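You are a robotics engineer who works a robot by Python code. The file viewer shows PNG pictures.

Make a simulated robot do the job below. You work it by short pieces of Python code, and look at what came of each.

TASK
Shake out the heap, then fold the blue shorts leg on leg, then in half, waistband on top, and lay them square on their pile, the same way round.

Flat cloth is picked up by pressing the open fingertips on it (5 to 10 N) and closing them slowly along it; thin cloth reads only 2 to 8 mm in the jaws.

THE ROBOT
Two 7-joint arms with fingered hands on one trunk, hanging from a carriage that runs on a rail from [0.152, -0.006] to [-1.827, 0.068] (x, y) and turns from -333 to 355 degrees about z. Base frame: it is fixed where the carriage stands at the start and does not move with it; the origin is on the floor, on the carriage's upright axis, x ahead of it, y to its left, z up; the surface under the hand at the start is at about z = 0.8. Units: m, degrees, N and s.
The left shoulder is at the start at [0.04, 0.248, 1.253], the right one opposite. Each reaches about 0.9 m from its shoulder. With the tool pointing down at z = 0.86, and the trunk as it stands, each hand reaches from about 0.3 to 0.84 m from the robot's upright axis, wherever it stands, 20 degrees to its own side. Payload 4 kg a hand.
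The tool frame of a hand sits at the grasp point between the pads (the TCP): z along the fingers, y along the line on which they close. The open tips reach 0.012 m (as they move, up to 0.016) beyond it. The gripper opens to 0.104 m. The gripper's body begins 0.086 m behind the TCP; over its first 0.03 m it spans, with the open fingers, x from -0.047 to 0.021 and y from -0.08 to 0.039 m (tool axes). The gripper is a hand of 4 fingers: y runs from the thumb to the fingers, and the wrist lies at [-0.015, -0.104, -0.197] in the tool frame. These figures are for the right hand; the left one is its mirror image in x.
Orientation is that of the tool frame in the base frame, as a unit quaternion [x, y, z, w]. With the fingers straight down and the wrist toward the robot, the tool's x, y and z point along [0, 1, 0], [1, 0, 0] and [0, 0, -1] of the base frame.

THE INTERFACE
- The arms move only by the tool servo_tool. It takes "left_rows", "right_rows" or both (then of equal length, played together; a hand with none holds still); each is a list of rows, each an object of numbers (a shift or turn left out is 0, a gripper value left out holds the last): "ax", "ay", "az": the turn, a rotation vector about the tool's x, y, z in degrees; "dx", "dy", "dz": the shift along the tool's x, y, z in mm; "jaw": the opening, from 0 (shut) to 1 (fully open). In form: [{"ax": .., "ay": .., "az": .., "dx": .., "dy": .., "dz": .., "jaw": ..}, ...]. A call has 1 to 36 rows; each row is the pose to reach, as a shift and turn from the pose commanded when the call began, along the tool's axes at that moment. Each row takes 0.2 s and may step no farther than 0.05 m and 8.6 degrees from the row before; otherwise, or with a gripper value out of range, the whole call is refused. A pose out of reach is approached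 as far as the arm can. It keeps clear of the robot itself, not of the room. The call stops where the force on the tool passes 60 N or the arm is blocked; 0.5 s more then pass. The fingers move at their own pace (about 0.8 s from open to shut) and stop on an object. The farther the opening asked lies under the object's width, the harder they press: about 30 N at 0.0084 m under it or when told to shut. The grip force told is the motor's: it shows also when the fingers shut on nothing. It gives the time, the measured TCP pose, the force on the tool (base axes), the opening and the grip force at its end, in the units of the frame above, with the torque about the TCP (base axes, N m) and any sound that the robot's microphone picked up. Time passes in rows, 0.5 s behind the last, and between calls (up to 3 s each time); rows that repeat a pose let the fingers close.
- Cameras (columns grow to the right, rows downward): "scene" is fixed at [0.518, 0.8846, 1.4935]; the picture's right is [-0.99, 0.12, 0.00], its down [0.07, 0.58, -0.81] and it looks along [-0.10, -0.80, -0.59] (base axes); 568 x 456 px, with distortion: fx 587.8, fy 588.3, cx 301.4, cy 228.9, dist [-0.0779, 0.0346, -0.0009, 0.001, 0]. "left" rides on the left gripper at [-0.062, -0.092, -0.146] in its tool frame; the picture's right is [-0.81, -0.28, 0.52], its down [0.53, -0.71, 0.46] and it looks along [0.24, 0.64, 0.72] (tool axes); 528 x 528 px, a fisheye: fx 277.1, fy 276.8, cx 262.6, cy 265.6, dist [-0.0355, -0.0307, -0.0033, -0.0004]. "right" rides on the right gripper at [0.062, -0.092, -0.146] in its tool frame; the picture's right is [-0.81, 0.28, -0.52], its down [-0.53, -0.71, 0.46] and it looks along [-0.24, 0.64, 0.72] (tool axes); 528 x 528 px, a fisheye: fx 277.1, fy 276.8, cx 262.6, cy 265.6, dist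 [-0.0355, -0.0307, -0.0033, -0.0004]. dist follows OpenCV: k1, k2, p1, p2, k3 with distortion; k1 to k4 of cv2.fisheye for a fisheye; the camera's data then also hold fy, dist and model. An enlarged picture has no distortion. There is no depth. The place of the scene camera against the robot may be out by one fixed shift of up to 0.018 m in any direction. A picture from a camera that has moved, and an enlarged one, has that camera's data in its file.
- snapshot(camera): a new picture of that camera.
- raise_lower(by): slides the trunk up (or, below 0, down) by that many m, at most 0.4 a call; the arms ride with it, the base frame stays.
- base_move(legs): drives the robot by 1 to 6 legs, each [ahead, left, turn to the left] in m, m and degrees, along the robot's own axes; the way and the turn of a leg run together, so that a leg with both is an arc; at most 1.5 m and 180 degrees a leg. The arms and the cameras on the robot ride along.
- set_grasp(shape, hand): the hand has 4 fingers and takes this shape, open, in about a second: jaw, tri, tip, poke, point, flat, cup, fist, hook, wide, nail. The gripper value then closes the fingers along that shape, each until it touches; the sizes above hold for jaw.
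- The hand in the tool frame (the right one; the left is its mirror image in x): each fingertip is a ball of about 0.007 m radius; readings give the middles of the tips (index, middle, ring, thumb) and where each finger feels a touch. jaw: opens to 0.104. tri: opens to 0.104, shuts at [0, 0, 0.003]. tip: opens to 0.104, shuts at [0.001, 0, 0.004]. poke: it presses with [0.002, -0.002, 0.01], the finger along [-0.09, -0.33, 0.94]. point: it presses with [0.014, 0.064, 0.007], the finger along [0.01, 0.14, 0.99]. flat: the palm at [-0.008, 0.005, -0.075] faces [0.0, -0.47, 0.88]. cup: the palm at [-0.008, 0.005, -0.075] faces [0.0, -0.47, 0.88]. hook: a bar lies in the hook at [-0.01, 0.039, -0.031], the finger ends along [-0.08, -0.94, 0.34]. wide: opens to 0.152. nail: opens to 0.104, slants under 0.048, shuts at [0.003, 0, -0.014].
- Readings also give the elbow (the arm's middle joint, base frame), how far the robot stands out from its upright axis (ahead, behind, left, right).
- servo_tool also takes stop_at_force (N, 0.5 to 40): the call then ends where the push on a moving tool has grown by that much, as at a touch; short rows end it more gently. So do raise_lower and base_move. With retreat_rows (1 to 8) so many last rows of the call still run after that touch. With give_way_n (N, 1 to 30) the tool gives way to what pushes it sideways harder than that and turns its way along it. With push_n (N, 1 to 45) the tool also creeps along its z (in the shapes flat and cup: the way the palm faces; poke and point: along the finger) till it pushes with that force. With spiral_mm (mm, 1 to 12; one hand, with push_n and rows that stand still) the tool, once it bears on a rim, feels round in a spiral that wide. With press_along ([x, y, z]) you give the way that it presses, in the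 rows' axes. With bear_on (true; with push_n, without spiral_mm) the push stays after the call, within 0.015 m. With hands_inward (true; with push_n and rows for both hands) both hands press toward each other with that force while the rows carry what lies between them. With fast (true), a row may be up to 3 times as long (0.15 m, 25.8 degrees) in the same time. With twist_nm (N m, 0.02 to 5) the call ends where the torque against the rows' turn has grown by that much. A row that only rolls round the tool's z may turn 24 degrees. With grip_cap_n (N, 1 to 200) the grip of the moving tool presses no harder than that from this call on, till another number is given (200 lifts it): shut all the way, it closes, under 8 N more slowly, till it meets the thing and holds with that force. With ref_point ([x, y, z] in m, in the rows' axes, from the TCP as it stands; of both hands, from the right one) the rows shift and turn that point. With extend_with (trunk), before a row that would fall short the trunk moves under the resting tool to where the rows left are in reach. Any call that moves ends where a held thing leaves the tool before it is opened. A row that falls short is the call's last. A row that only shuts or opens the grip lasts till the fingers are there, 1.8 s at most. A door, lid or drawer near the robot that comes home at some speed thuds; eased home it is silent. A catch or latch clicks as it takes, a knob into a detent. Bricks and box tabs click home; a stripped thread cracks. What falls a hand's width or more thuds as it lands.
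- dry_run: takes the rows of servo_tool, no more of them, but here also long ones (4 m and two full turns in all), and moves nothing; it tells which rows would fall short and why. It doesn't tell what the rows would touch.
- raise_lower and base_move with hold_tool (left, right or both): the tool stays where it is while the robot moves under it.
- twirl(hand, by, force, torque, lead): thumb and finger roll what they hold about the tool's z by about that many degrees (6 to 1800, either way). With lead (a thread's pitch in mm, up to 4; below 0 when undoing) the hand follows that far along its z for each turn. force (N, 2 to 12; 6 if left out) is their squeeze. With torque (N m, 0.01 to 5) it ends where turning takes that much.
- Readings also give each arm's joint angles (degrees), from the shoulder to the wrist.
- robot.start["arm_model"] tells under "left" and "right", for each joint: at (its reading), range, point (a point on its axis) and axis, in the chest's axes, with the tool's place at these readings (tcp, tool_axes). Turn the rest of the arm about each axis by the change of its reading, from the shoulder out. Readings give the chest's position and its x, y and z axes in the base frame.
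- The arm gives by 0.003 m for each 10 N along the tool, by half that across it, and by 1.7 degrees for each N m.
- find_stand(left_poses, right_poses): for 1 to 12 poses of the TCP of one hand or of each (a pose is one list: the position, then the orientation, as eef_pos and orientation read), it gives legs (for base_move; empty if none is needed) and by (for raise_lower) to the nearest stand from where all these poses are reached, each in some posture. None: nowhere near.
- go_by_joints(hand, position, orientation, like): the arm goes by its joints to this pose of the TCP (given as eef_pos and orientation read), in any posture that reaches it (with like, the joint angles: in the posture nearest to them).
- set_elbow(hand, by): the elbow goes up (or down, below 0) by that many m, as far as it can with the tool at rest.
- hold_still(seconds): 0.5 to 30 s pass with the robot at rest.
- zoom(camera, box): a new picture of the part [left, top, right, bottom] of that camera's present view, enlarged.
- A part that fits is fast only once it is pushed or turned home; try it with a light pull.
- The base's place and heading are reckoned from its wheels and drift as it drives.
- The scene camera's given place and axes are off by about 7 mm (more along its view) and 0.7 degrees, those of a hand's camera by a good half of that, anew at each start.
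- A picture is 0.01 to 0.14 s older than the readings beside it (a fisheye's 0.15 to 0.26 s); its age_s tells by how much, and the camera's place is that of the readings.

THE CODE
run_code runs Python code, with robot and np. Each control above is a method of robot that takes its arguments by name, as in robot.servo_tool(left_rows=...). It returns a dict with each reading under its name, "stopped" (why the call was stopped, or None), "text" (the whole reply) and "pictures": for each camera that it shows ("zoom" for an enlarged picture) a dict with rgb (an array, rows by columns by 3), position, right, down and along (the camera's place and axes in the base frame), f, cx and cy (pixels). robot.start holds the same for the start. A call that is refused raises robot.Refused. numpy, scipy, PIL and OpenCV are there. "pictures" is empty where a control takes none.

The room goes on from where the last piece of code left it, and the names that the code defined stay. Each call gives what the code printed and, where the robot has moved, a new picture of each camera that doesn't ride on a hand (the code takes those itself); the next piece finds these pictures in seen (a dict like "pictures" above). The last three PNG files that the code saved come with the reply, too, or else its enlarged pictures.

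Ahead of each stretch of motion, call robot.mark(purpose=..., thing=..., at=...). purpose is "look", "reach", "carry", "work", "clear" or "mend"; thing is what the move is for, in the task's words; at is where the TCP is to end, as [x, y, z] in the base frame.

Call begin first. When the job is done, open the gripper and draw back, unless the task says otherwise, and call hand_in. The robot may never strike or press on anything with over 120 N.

Request:
begin()

```text
The code runs in /workdir/runs/start0.
clock: 0.0
left_eef_pos: [0.3795, 0.5118, 1.051]
left_orientation: [0.707, 0.707, -0.001, 0.0]
left_force: [-0.8, 0.1, 0.4]
left_wrist_torque: [0.0, 0.02, 0.0]
left_gripper_width: 0.1035
left_grip_force: 0.0
left_shape: jaw
left_fingertips: [[-0.006, 0.0577, 0.0031], [0.0116, 0.0586, 0.0044], [0.0285, 0.0599, 0.0], [0.0, -0.0585, 0.0021]]
left_joint angles: [-25.0, 48.2, 49.9, 125.7, 64.6, -86.5, 1.2]
left_elbow: [-0.0264, 0.505, 1.0657]
right_eef_pos: [0.636, 0.0039, 1.0952]
right_orientation: [0.707, 0.707, 0.001, 0.0]
right_force: [0.0, 0.8, 0.2]
right_wrist_torque: [0.01, -0.03, 0.01]
right_gripper_width: 0.1037
right_grip_force: 0.1
right_shape: jaw
right_fingertips: [[0.0061, 0.058, 0.0029], [-0.0111, 0.0591, 0.004], [-0.0284, 0.0593, -0.0004], [0.0004, -0.0592, 0.002]]
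right_joint angles: [92.8, 17.7, -87.7, 83.1, -121.7, 78.4, -112.0]
right_elbow: [0.3582, -0.3155, 1.2688]
trunk travel left (down, up): [-0.375, 0.388]
robot x, y, heading: [-0.0006, 0.0003, 0.1]
stands out: [0.712, 0.102, 0.594, 0.385]
chest position: [-0.0009, -0.0001, 1.2526]
chest axes: [[1.0, 0.0, 0.0], [0.0, 1.0, 0.0], [0.0, 0.0, 1.0]]
at 0 s; pictures: scene
```

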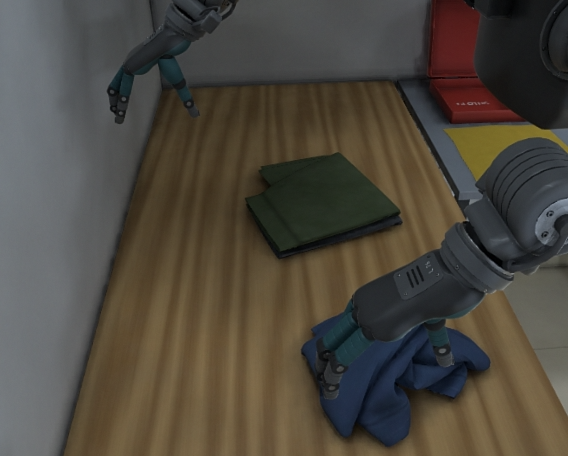

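```python
import numpy as np, cv2
from PIL import Image
print(robot.start.keys())
print(robot.start['arm_model'])
pics={}
for c in ['scene','left','right']:
    r=robot.snapshot(camera=c)
    p=r['pictures'][c]; pics[c]=p
    print(c,{k:v for k,v in p.items() if k!='rgb'})
    Image.fromarray(p['rgb']).resize((p['rgb'].shape[1]*2,p['rgb'].shape[0]*2),Image.LANCZOS).save(f'{c}.png')
```

```text
dict_keys(['stopped', 'text', 'clock', 'left_eef_pos', 'left_orientation', 'left_force', 'left_wrist_torque', 'left_gripper_width', 'left_grip_force', 'left_shape', 'left_fingertips', 'left_joint angles', 'left_elbow', 'right_eef_pos', 'right_orientation', 'right_force', 'right_wrist_torque', 'right_gripper_width', 'right_grip_force', 'right_shape', 'right_fingertips', 'right_joint angles', 'right_elbow', 'trunk travel left (down, up)', 'robot x, y, heading', 'stands out', 'chest position', 'chest axes', 'pictures', 'arm_model'])
{'left': {'at': [-24.99, 48.23, 49.92, 125.74, 64.56, -86.49, 1.22], 'range': [[-66.0, 170.0], [-23.0, 147.0], [-147.0, 147.0], [2.0, 144.0], [-164.0, 164.0], [-115.0, 115.0], [-172.0, 172.0]], 'point': [[0.04, 0.1765, 0.0], [0.04, 0.2483, 0.0], [0.0126, 0.3209, -0.0588], [-0.026, 0.5059, -0.1884], [0.0756, 0.5313, -0.137], [0.2749, 0.526, -0.0051], [0.308, 0.526, -0.049]], 'axis': [[0.0, -1.0, 0.0], [0.9063, 0.0, -0.4225], [0.2815, -0.7458, 0.6038], [0.4906, -0.4289, -0.7585], [-0.8338, 0.0219, -0.5517], [-0.0179, -0.9998, -0.0127], [-0.6019, 0.0006, 0.7986]], 'slides': [False, False, False, False, False, False, False], 'tcp': [0.3793, 0.5109, -0.2023], 'tool_axes': [[0.0008, 1.0, -0.0002], [1.0, -0.0008, 0.0001], [0.0001, -0.0002, -1.0]]}, 'right': {'at': [92.8, 17.75, -87.72, 83.09, -121.7, 78.35, -112.02], 'range': [[-66.0, 170.0], [-23.0, 147.0], [-147.0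, 147.0], [2.0, 144.0], [-164.0, 164.0], [-115.0, 115.0], [-172.0, 172.0]], 'point': [[0.04, -0.1765, 0.0], [0.04, -0.2483, 0.0], [0.1326, -0.2779, 0.0045], [0.358, -0.3179, 0.0168], [0.4325, -0.2286, 0.0247], [0.5316, -0.0116, 0.039], [0.5647, -0.0115, -0.0049]], 'axis': [[0.0, -1.0, 0.0], [0.0488, 0.0, -0.9988], [0.9513, -0.3048, 0.0464], [-0.0608, -0.0379, 0.9974], [0.4146, 0.908, 0.0598], [-0.7405, 0.3749, -0.5578], [0.6018, 0.0003, -0.7987]], 'slides': [False, False, False, False, False, False, False], 'tcp': [0.6361, 0.0035, -0.1582], 'tool_axes': [[-0.0003, 1.0, 0.0001], [1.0, 0.0003, -0.0001], [-0.0001, 0.0001, -1.0]]}}
scene {'position': array([0.518 , 0.8846, 1.4935]), 'right': array([-0.9929,  0.1188,  0.    ]), 'down': array([ 0.0698,  0.5838, -0.8089]), 'along': array([-0.0961, -0.8032, -0.5879]), 'f': 587.8, 'cx': 301.4, 'cy': 228.9, 'fy': 588.3, 'dist': array([-0.0779,  0.0346, -0.0009,  0.001 ,  0.    ]), 'model': 'radial', 'age_s': 0.074}
left {'position': array([0.2881, 0.4498, 1.1965]), 'right': array([-0.2756, -0.81  , -0.5176]), 'down': array([-0.7125,  0.5336, -0.4556]), 'along': array([ 0.6453,  0.2432, -0.7242]), 'f': 277.1, 'cx': 262.6, 'cy': 265.6, 'fy': 276.8, 'dist': array([-0.0355, -0.0307, -0.0033, -0.0004]), 'model': 'fisheye', 'age_s': 0.186}
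right {'position': array([0.5431, 0.0664, 1.2415]), 'right': array([ 0.2741, -0.8111,  0.5167]), 'down': array([-0.7144, -0.5314, -0.4552]), 'along': array([ 0.6439, -0.2444, -0.7251]), 'f': 277.1, 'cx': 262.6, 'cy': 265.6, 'fy': 276.8, 'dist': array([-0.0355, -0.0307, -0.0033, -0.0004]), 'model': 'fisheye', 'age_s': 0.181}
at 0 s; pictures: scene.png, left.png, right.png
```

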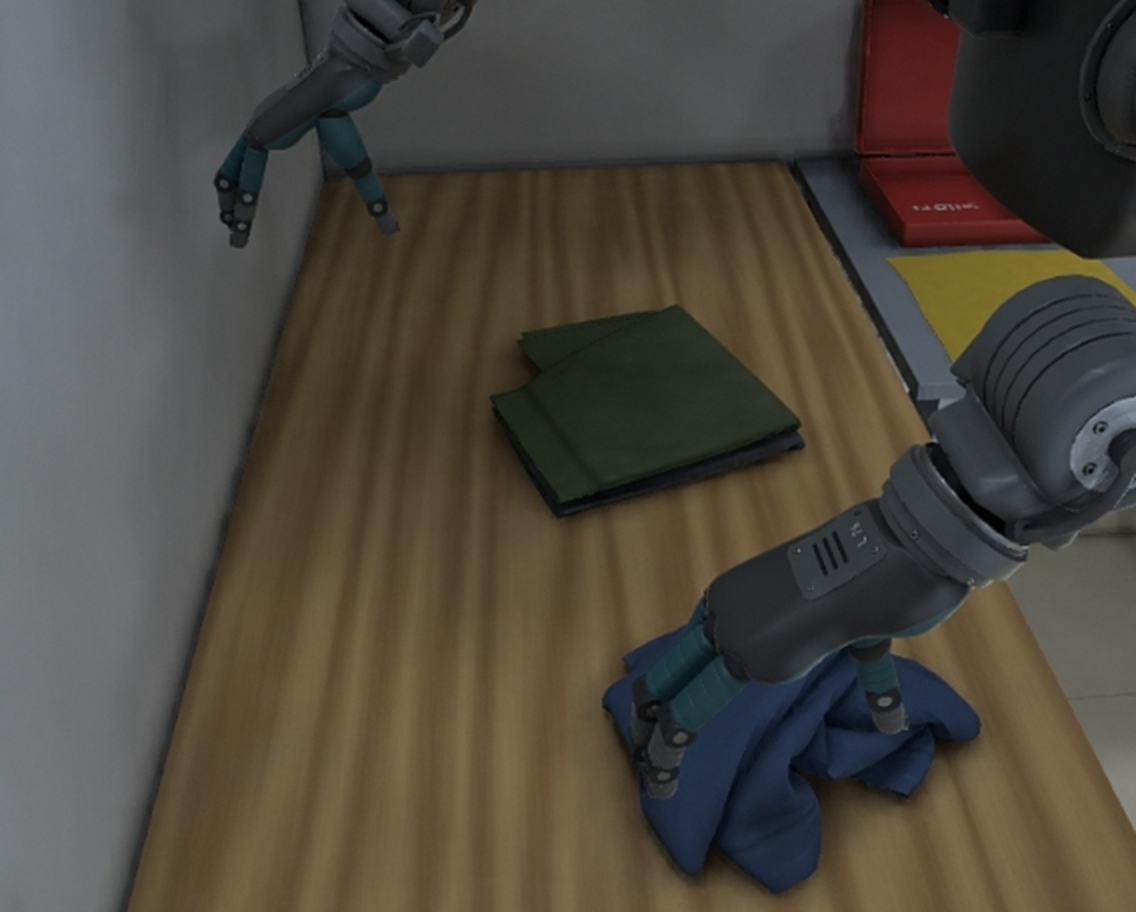

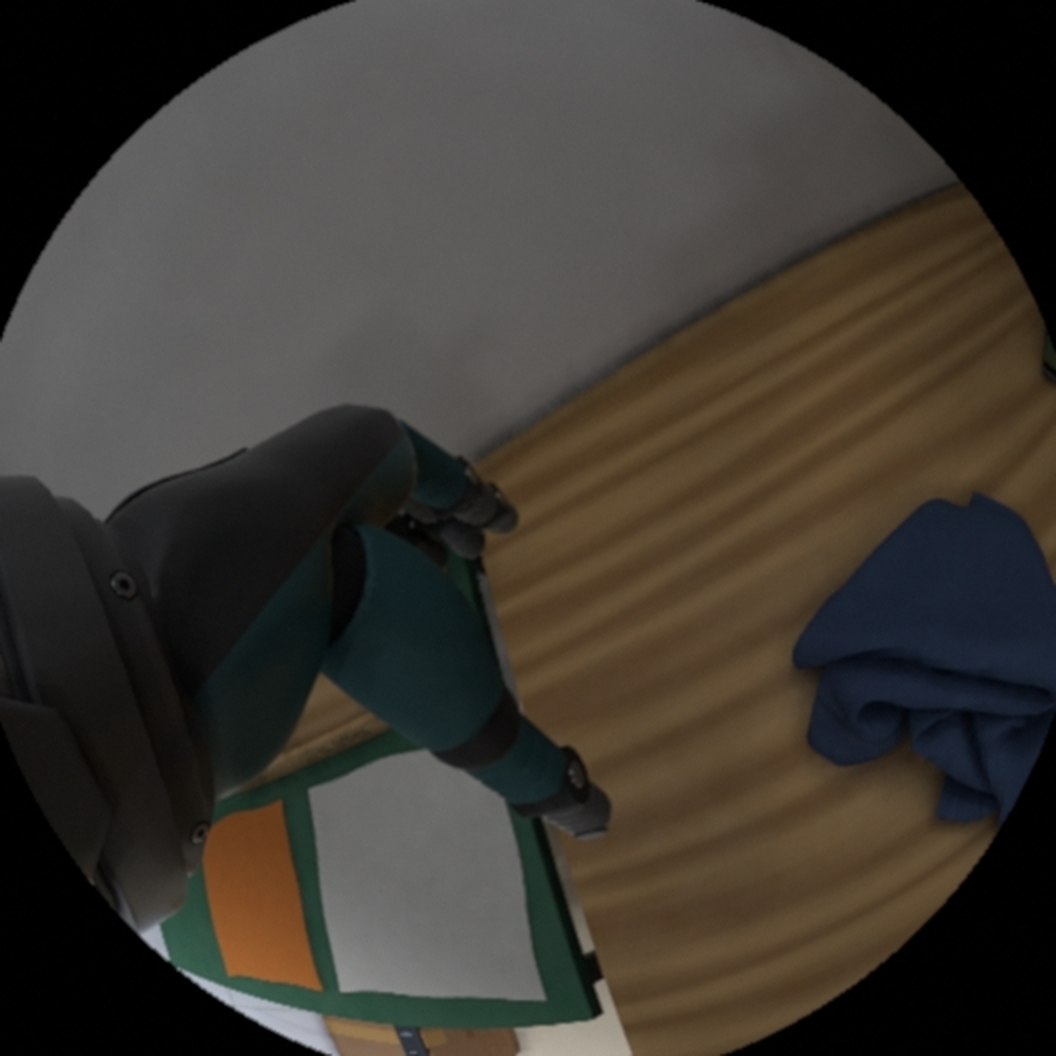

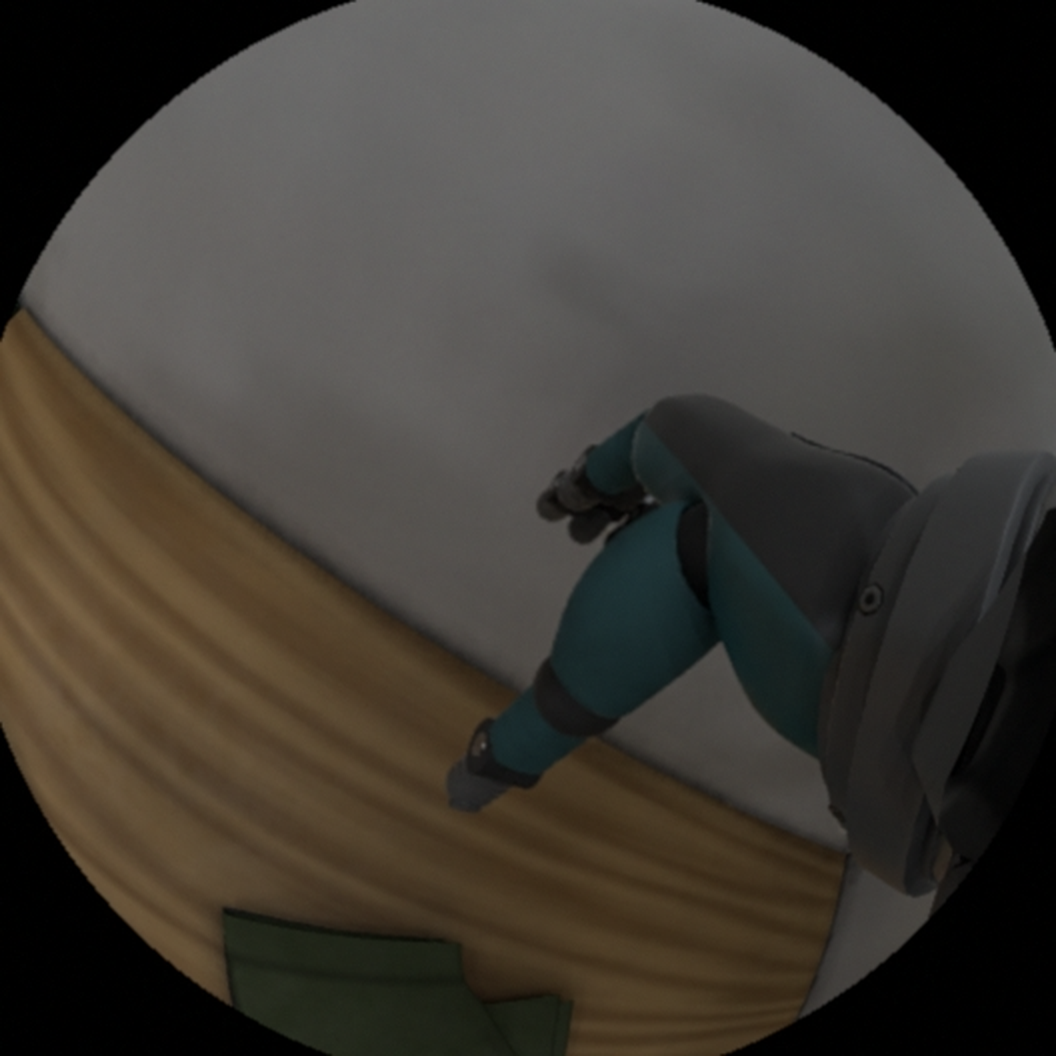

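```python
from scipy.spatial.transform import Rotation as Rot, Slerp
def proj(p,P):
    P=np.asarray(P,float); sh=P.shape[:-1]; Q=P.reshape(-1,3)-p['position']
    X=Q@p['right'];Y=Q@p['down'];Z=Q@p['along']
    fy=p.get('fy',p['f']); m=p.get('model',None); d=p.get('dist',None)
    if m=='fisheye':
        r=np.hypot(X,Y); th=np.arctan2(r,Z)
        td=th*(1+d[0]*th**2+d[1]*th**4+d[2]*th**6+d[3]*th**8)
        u=p['f']*td*X/np.maximum(r,1e-9)+p['cx']; v=fy*td*Y/np.maximum(r,1e-9)+p['cy']
        bad=th>1.25
    else:
        x=X/Z;y=Y/Z; bad=Z<=0
        if d is not None and m is not None:
            r2=x*x+y*y; k=1+d[0]*r2+d[1]*r2**2+d[4]*r2**3
            x,y=x*k+2*d[2]*x*y+d[3]*(r2+2*x*x), y*k+d[2]*(r2+2*y*y)+2*d[3]*x*y
        u=p['f']*x+p['cx']; v=fy*y+p['cy']
    u=np.where(bad,-1e4,u); v=np.where(bad,-1e4,v)
    return np.stack([u,v],-1).reshape(sh+(2,))
def ray(p,uv):
    uv=np.asarray(uv,float).reshape(-1,1,2)
    fy=p.get('fy',p['f']); m=p.get('model',None); d=p.get('dist',None)
    K=np.array([[p['f'],0,p['cx']],[0,fy,p['cy']],[0,0,1]])
    if m=='fisheye': n=cv2.fisheye.undistortPoints(uv,K,np.array(d))
    elif m is not None and d is not None: n=cv2.undistortPoints(uv,K,np.array(d))
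    else: n=cv2.undistortPoints(uv,K,None)
    n=n.reshape(-1,2)
    D=n[:,:1]*p['right']+n[:,1:]*p['down']+p['along']
    return D/np.linalg.norm(D,axis=1,keepdims=True)
def hit(p,uv,z=0.8):
    D=ray(p,uv); t=(z-p['position'][2])/D[:,2]
    return p['position']+D*t[:,None]
def tri(p1,uv1,p2,uv2):
    a=ray(p1,uv1)[0];b=ray(p2,uv2)[0]
    t=np.linalg.lstsq(np.stack([a,-b],1),p2['position']-p1['position'],rcond=None)[0]
    A=p1['position']+a*t[0];B=p2['position']+b*t[1]
    return (A+B)/2,np.linalg.norm(A-B)
def topdown(p,xr=(0.1,0.9),yr=(-0.5,0.8),z=0.8,s=1000,gain=1.5,grid=0.1):
    # image: up = +x, left = +y
    H=int((xr[1]-xr[0])*s);W=int((yr[1]-yr[0])*s)
    xs=xr[1]-(np.arange(H)+.5)/s; ys=yr[1]-(np.arange(W)+.5)/s
    P=np.stack([np.repeat(xs[:,None],W,1),np.repeat(ys[None],H,0),np.full((H,W),z)],-1)
    uv=proj(p,P).astype(np.float32)
    im=cv2.remap(p['rgb'],uv[...,0],uv[...,1],cv2.INTER_CUBIC)
    im=np.clip(im.astype(float)*gain,0,255).astype(np.uint8).copy()
    if grid:
        ov=im.copy()
        for x in np.arange(np.ceil(xr[0]/grid-1e-6)*grid,xr[1],grid):
            r=int((xr[1]-x)*s); cv2.line(ov,(0,r),(W,r),(255,255,255),1)
        for y in np.arange(np.ceil(yr[0]/grid-1e-6)*grid,yr[1],grid):
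            c=int((yr[1]-y)*s); cv2.line(ov,(c,0),(c,H),(255,255,255),1)
        im=cv2.addWeighted(im,.75,ov,.25,0)
        for x in np.arange(np.ceil(xr[0]/grid-1e-6)*grid,xr[1],grid):
            r=int((xr[1]-x)*s); cv2.putText(im,f'{x:.2f}',(2,r-2),0,.45,(255,255,0),1)
        for y in np.arange(np.ceil(yr[0]/grid-1e-6)*grid,yr[1],grid):
            c=int((yr[1]-y)*s); cv2.putText(im,f'{y:.2f}',(c+2,12),0,.45,(255,255,0),1)
    return im
def save(im,n): Image.fromarray(im).save(n)
def bright(rgb,g=0.6,k=1.3): return (np.clip(k*(rgb/255.)**g,0,1)*255).astype(np.uint8)
save(topdown(pics['scene'],yr=(-0.8,0.8),xr=(0.05,0.9),s=800),'t_scene.png')
save(topdown(pics['left'],yr=(-0.4,1.2),xr=(0.05,0.9),s=800,gain=2),'t_left.png')
save(topdown(pics['right'],yr=(-0.8,0.8),xr=(0.05,0.9),s=800,gain=2),'t_right.png')
```

```text
at 0 s; pictures: t_scene.png, t_left.png, t_right.png
```

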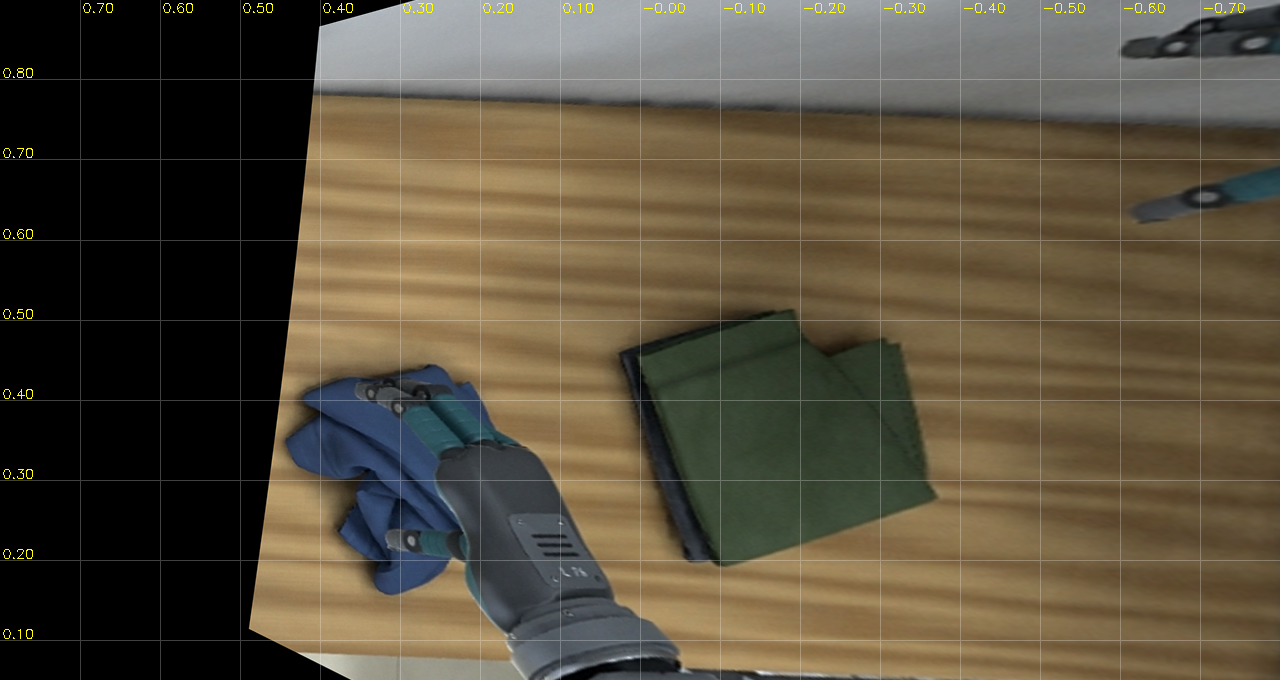

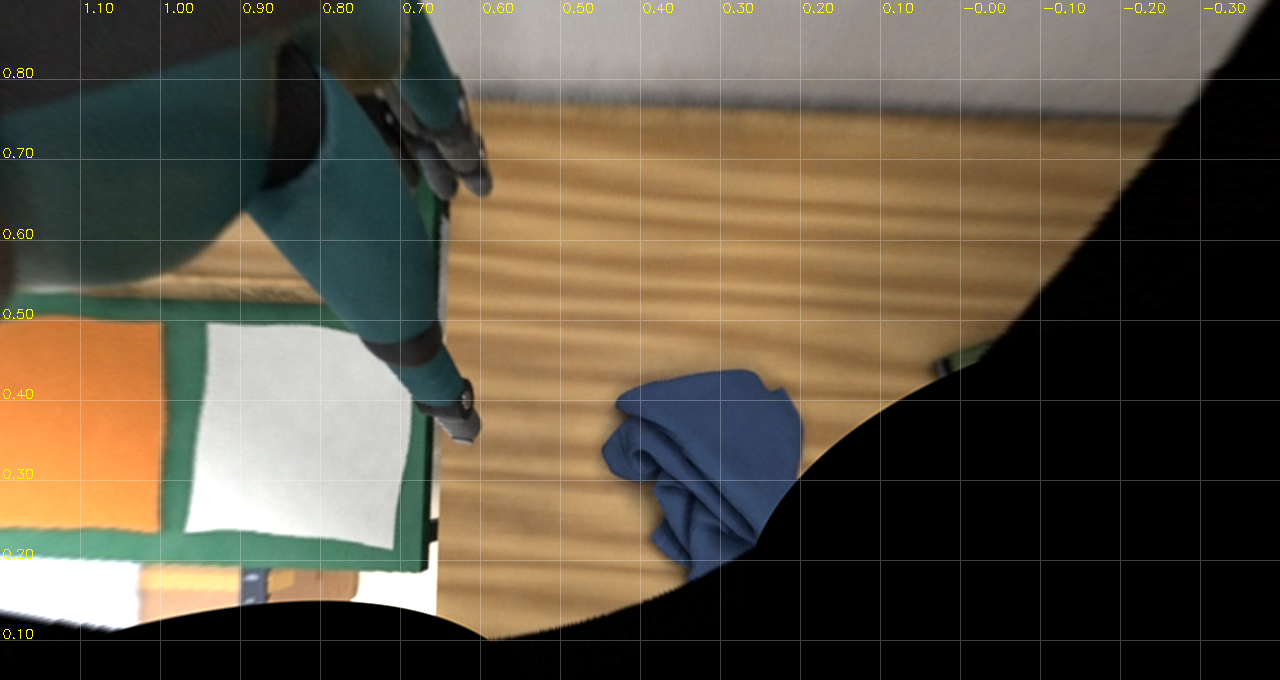

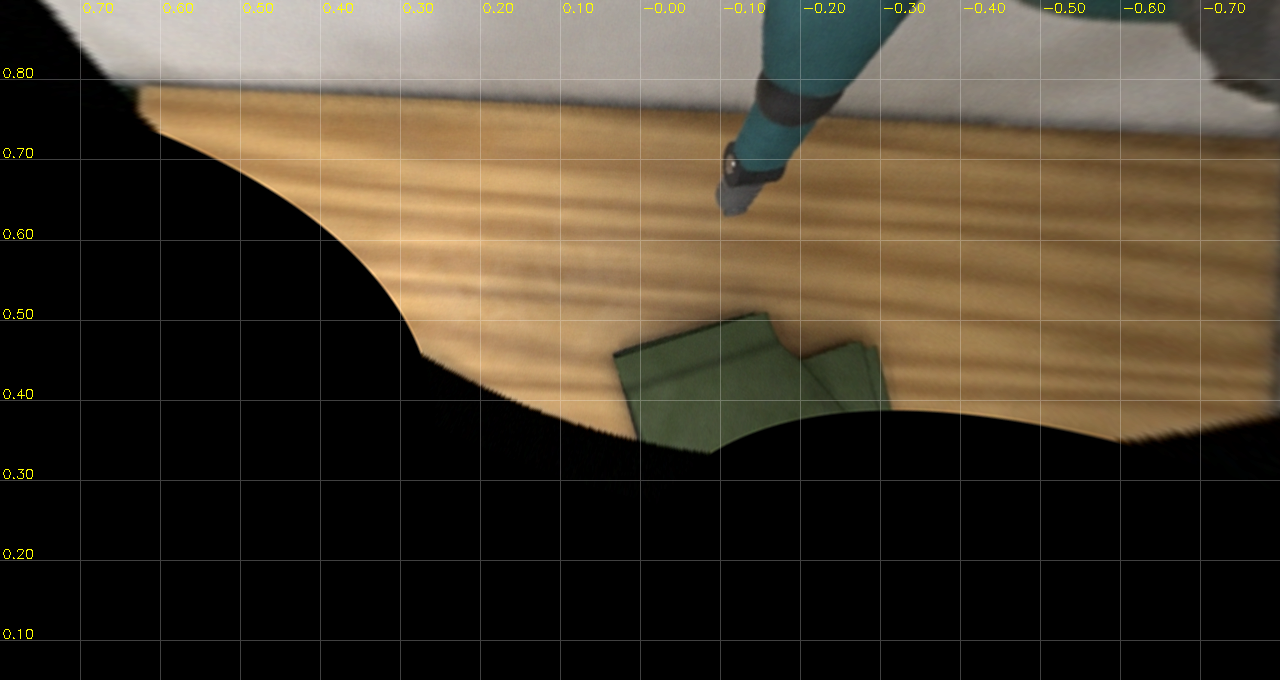

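```python
def zoom(cam,box,name,g=0.65,k=1.3):
    r=robot.zoom(camera=cam,box=box); p=r['pictures']['zoom']
    im=bright(p['rgb'],g,k); 
    if name: save(im,name)
    return p
z1=zoom('scene',[235,140,415,275],'z1.png'); print(z1['rgb'].shape,{k:v for k,v in z1.items() if k!='rgb'})
z2=zoom('scene',[290,300,500,456],'z2.png')
z3=zoom('left',[380,235,528,425],'z3.png',g=0.55)
```

```text
(453, 568, 3) {'position': array([0.518 , 0.8846, 1.4935]), 'right': array([-0.9929,  0.1188,  0.    ]), 'down': array([ 0.0698,  0.5838, -0.8089]), 'along': array([-0.0961, -0.8032, -0.5879]), 'f': 1848.4, 'cx': 209.3, 'cy': 294.0, 'age_s': 0.074}
at 0 s; pictures: z1.png, z2.png, z3.png
```

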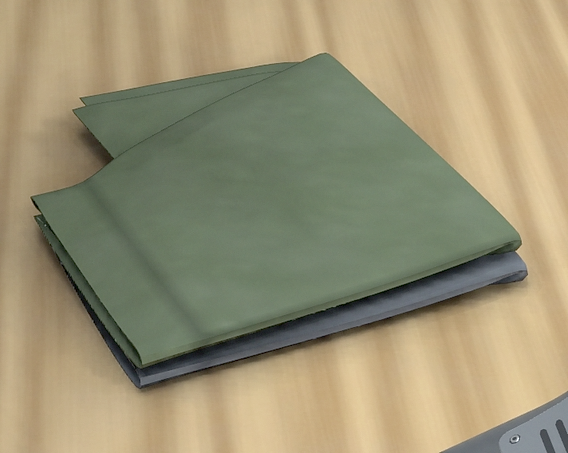

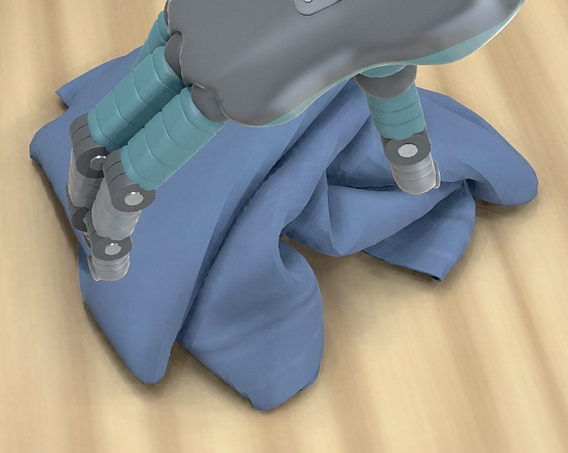

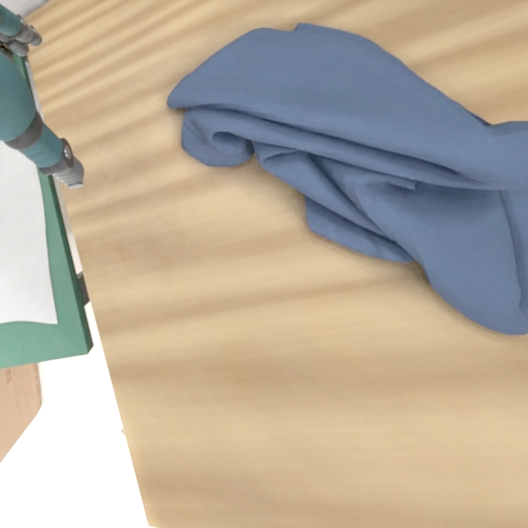

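```python
def zoom(cam,box,name,g=0.65,k=1.3,up=2):
    r=robot.zoom(camera=cam,box=box); p=r['pictures']['zoom']
    im=bright(p['rgb'],g,k)
    if up!=1: im=cv2.resize(im,None,fx=up,fy=up,interpolation=cv2.INTER_CUBIC)
    if name: save(im,name)
    return p
z4=zoom('scene',[240,180,330,265],'z1.png')
z5=zoom('left',[420,235,528,400],'z2.png',g=0.6)
print({k:v for k,v in z5.items() if k!='rgb'})
z6=zoom('right',[100,420,300,528],'z3.png',g=0.55)
print({k:v for k,v in z6.items() if k!='rgb'})
```

```text
{'position': array([0.2881, 0.4498, 1.1965]), 'right': array([-0.2756, -0.81  , -0.5176]), 'down': array([-0.7125,  0.5336, -0.4556]), 'along': array([ 0.6453,  0.2432, -0.7242]), 'f': 225.2, 'cx': 44.8, 'cy': 44.8, 'age_s': 0.186}
{'position': array([0.5431, 0.0664, 1.2415]), 'right': array([ 0.2741, -0.8111,  0.5167]), 'down': array([-0.7144, -0.5314, -0.4552]), 'along': array([ 0.6439, -0.2444, -0.7251]), 'f': 221.4, 'cx': 474.7, 'cy': 52.9, 'age_s': 0.181}
at 0 s; pictures: z1.png, z2.png, z3.png
```

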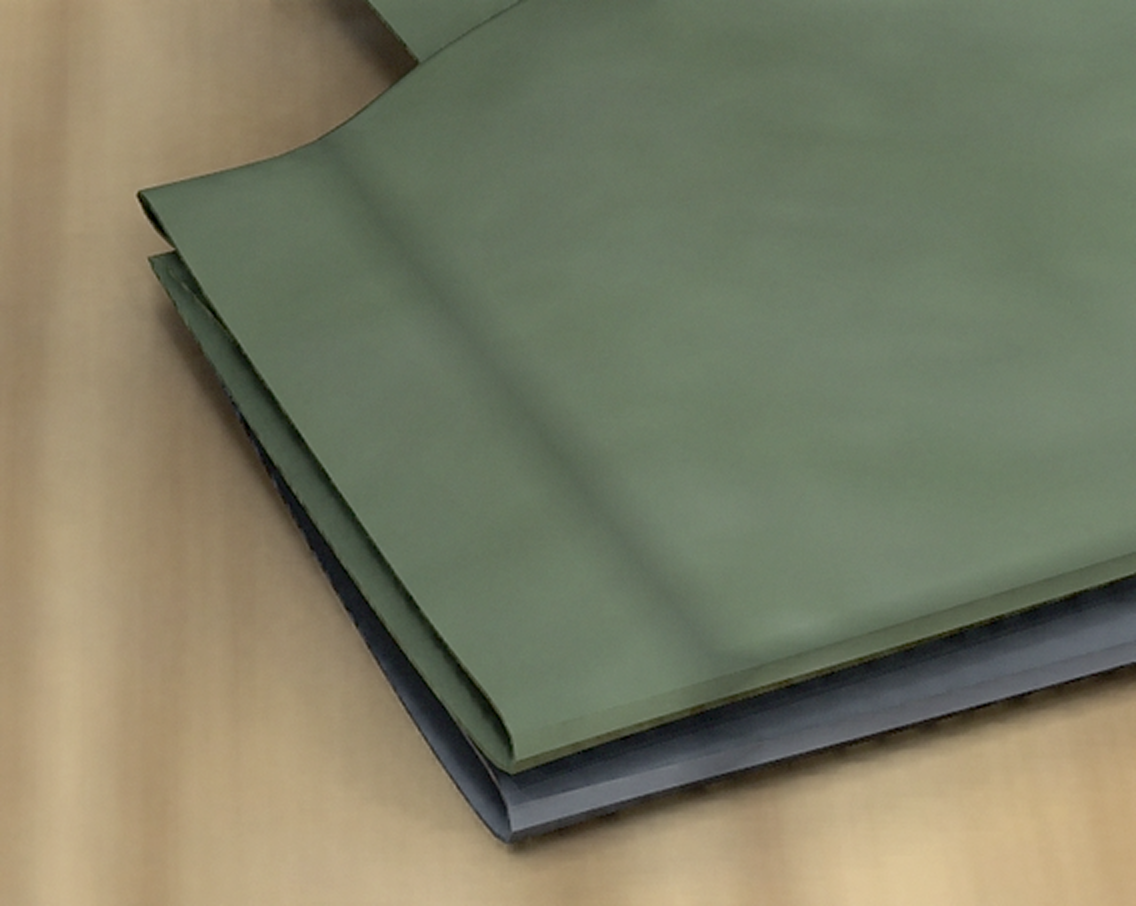

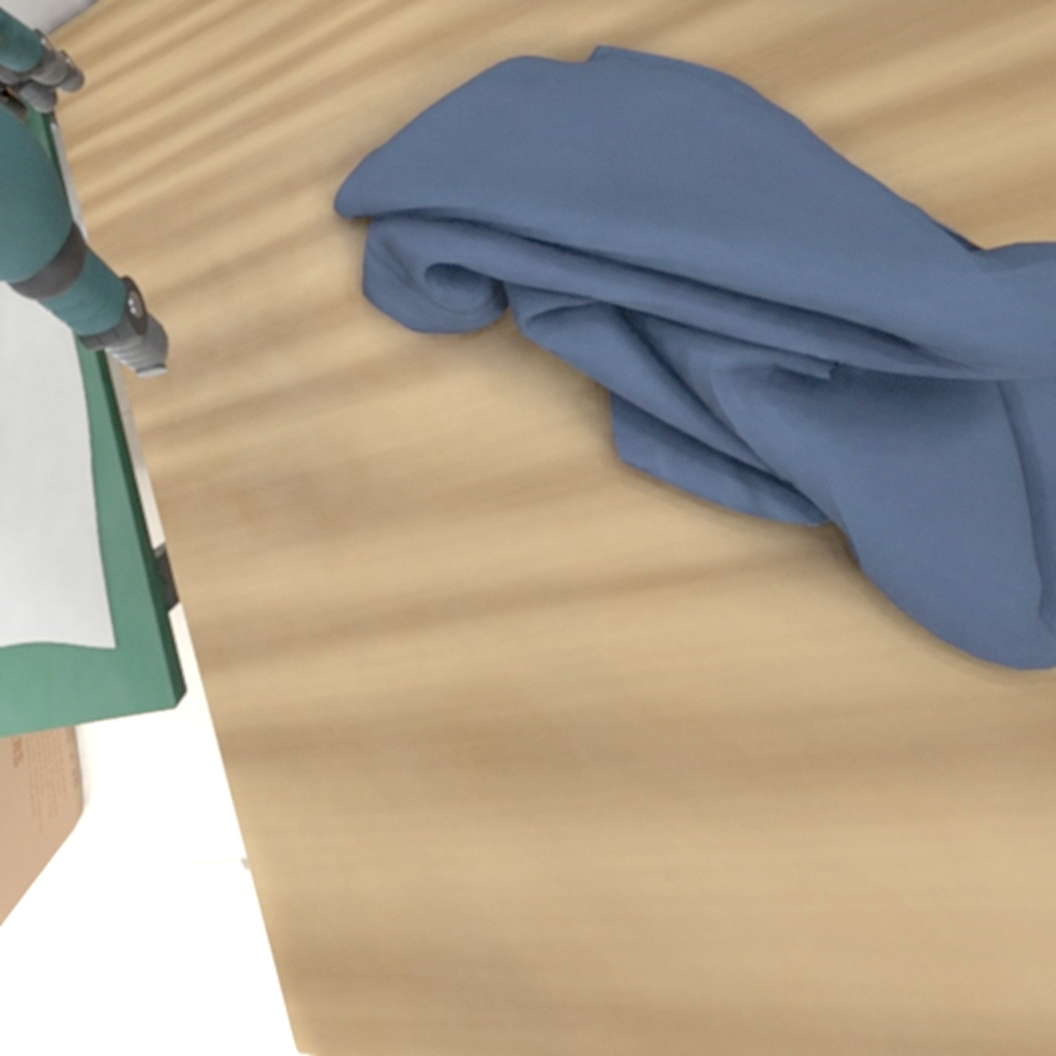

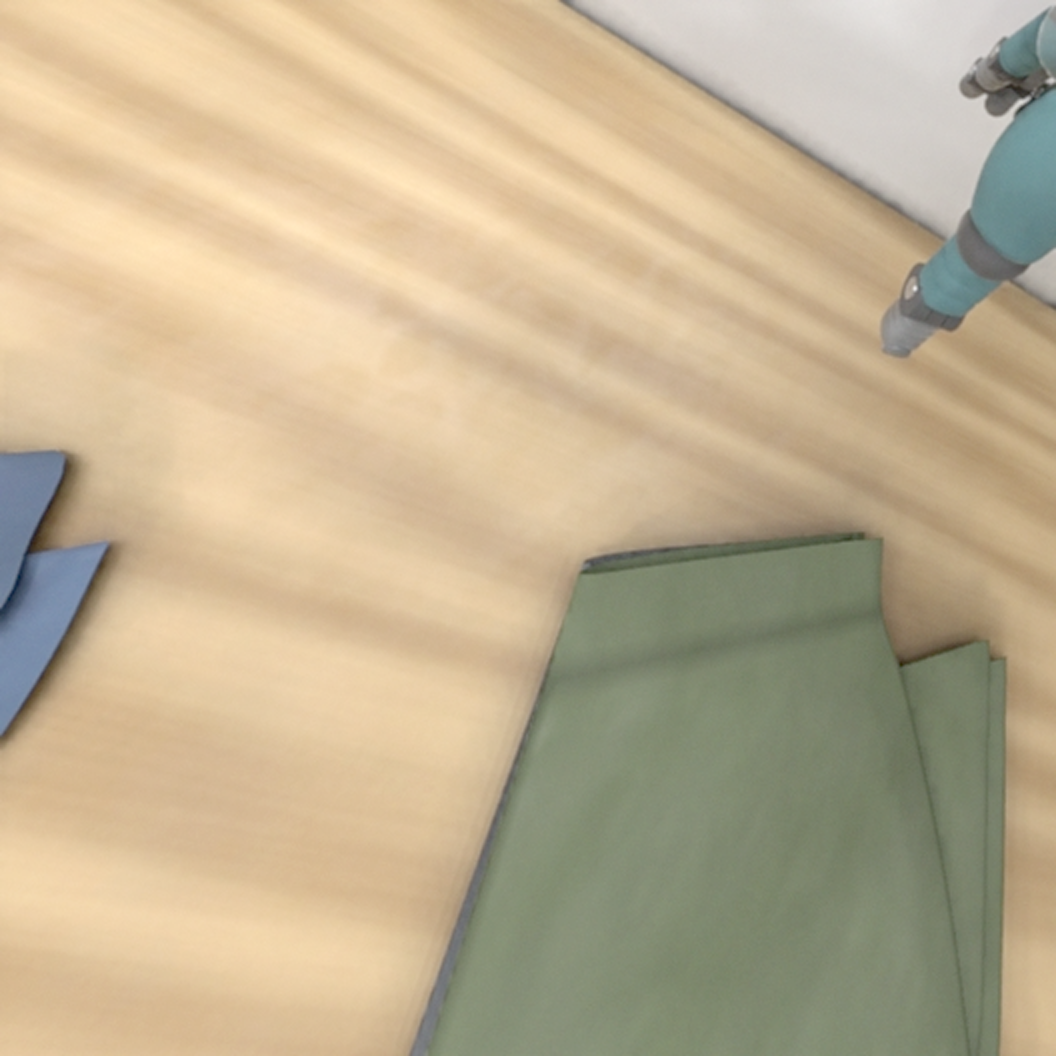

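```python
def zoom(cam,box,name=None,g=0.65,k=1.3,up=2):
    r=robot.zoom(camera=cam,box=box); p=r['pictures']['zoom']
    im=bright(p['rgb'],g,k)
    if up!=1: im=cv2.resize(im,None,fx=up,fy=up,interpolation=cv2.INTER_CUBIC)
    if name: save(im,name)
    print(cam,box,p['rgb'].shape,p['f'],p['cx'],p['cy'])
    return p
za=zoom('left',[400,245,480,325],'z1.png',g=0.6)
zb=zoom('left',[440,300,528,420],'z2.png',g=0.6)
zc=zoom('right',[0,380,140,528],'z3.png',g=0.55)
```

```text
left [400, 245, 480, 325] (528, 528, 3) 962.0 -528.2 168.0
left [440, 300, 528, 420] (528, 528, 3) 264.8 -39.9 -39.9
right [0, 380, 140, 528] (528, 528, 3) 317.9 681.5 -153.9
at 0 s; pictures: z1.png, z2.png, z3.png
```

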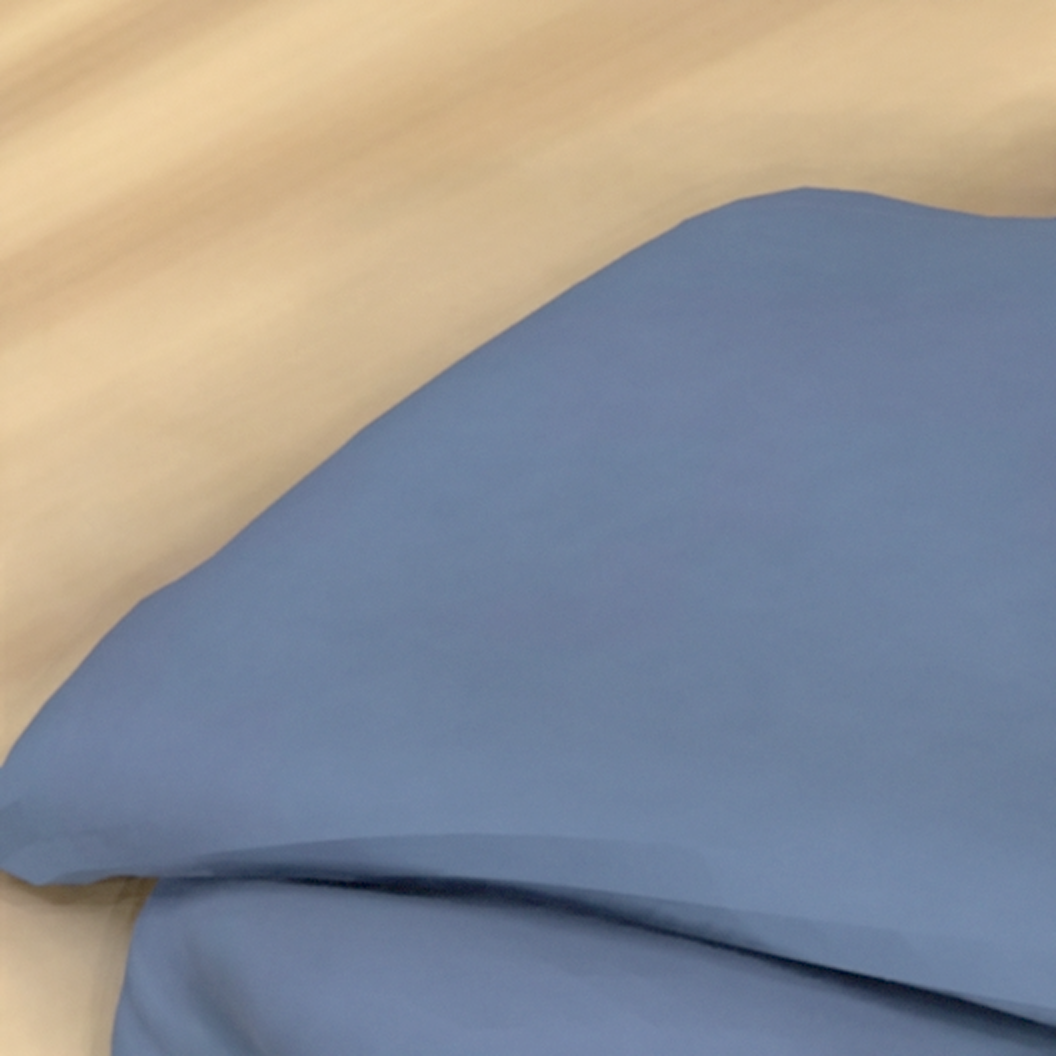

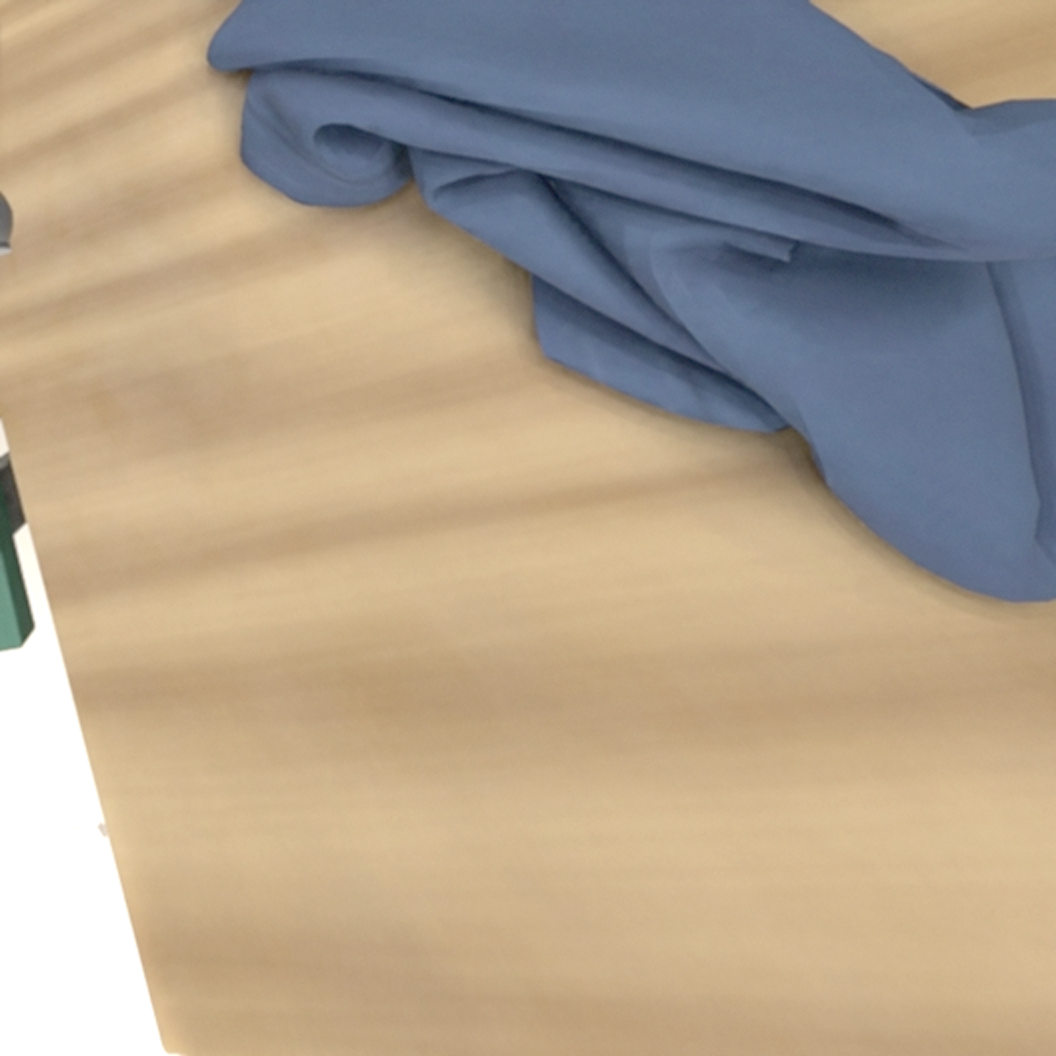

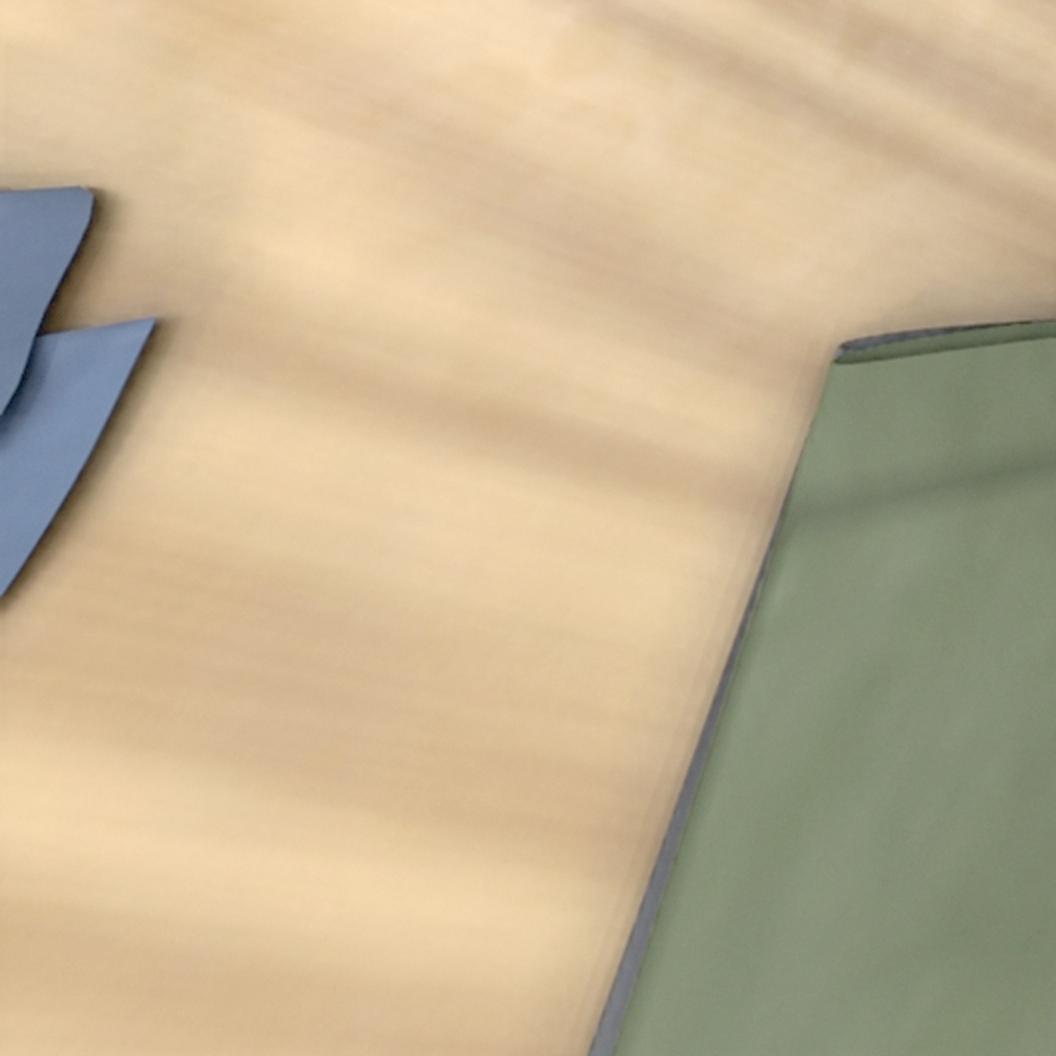

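```python
def enh(p,name,up=2,lo=1,hi=99):
    im=p['rgb'].astype(float)
    b=(im[...,2]>im[...,0]*1.25)
    g=im.mean(-1); g=cv2.GaussianBlur(g,(0,0),1.0)
    a,c=np.percentile(g[b],[lo,hi]) if b.sum()>50 else (g.min(),g.max())
    o=np.clip((g-a)/(c-a),0,1)*255
    o=np.stack([o]*3,-1); o[~b]=im[~b]
    o=cv2.resize(o.astype(np.uint8),None,fx=up,fy=up,interpolation=cv2.INTER_CUBIC)
    save(o,name)
z=zoom('scene',[400,325,495,410],None); enh(z,'z1.png')
z=zoom('scene',[295,310,400,450],None); enh(z,'z2.png')
enh(z5,'z3.png')
```

```text
scene [400, 325, 495, 410] (453, 568, 3) 3051.0 -482.7 -500.9
scene [295, 310, 400, 450] (453, 568, 3) 1866.5 135.8 -257.9
at 0 s; pictures: z1.png, z2.png, z3.png
```

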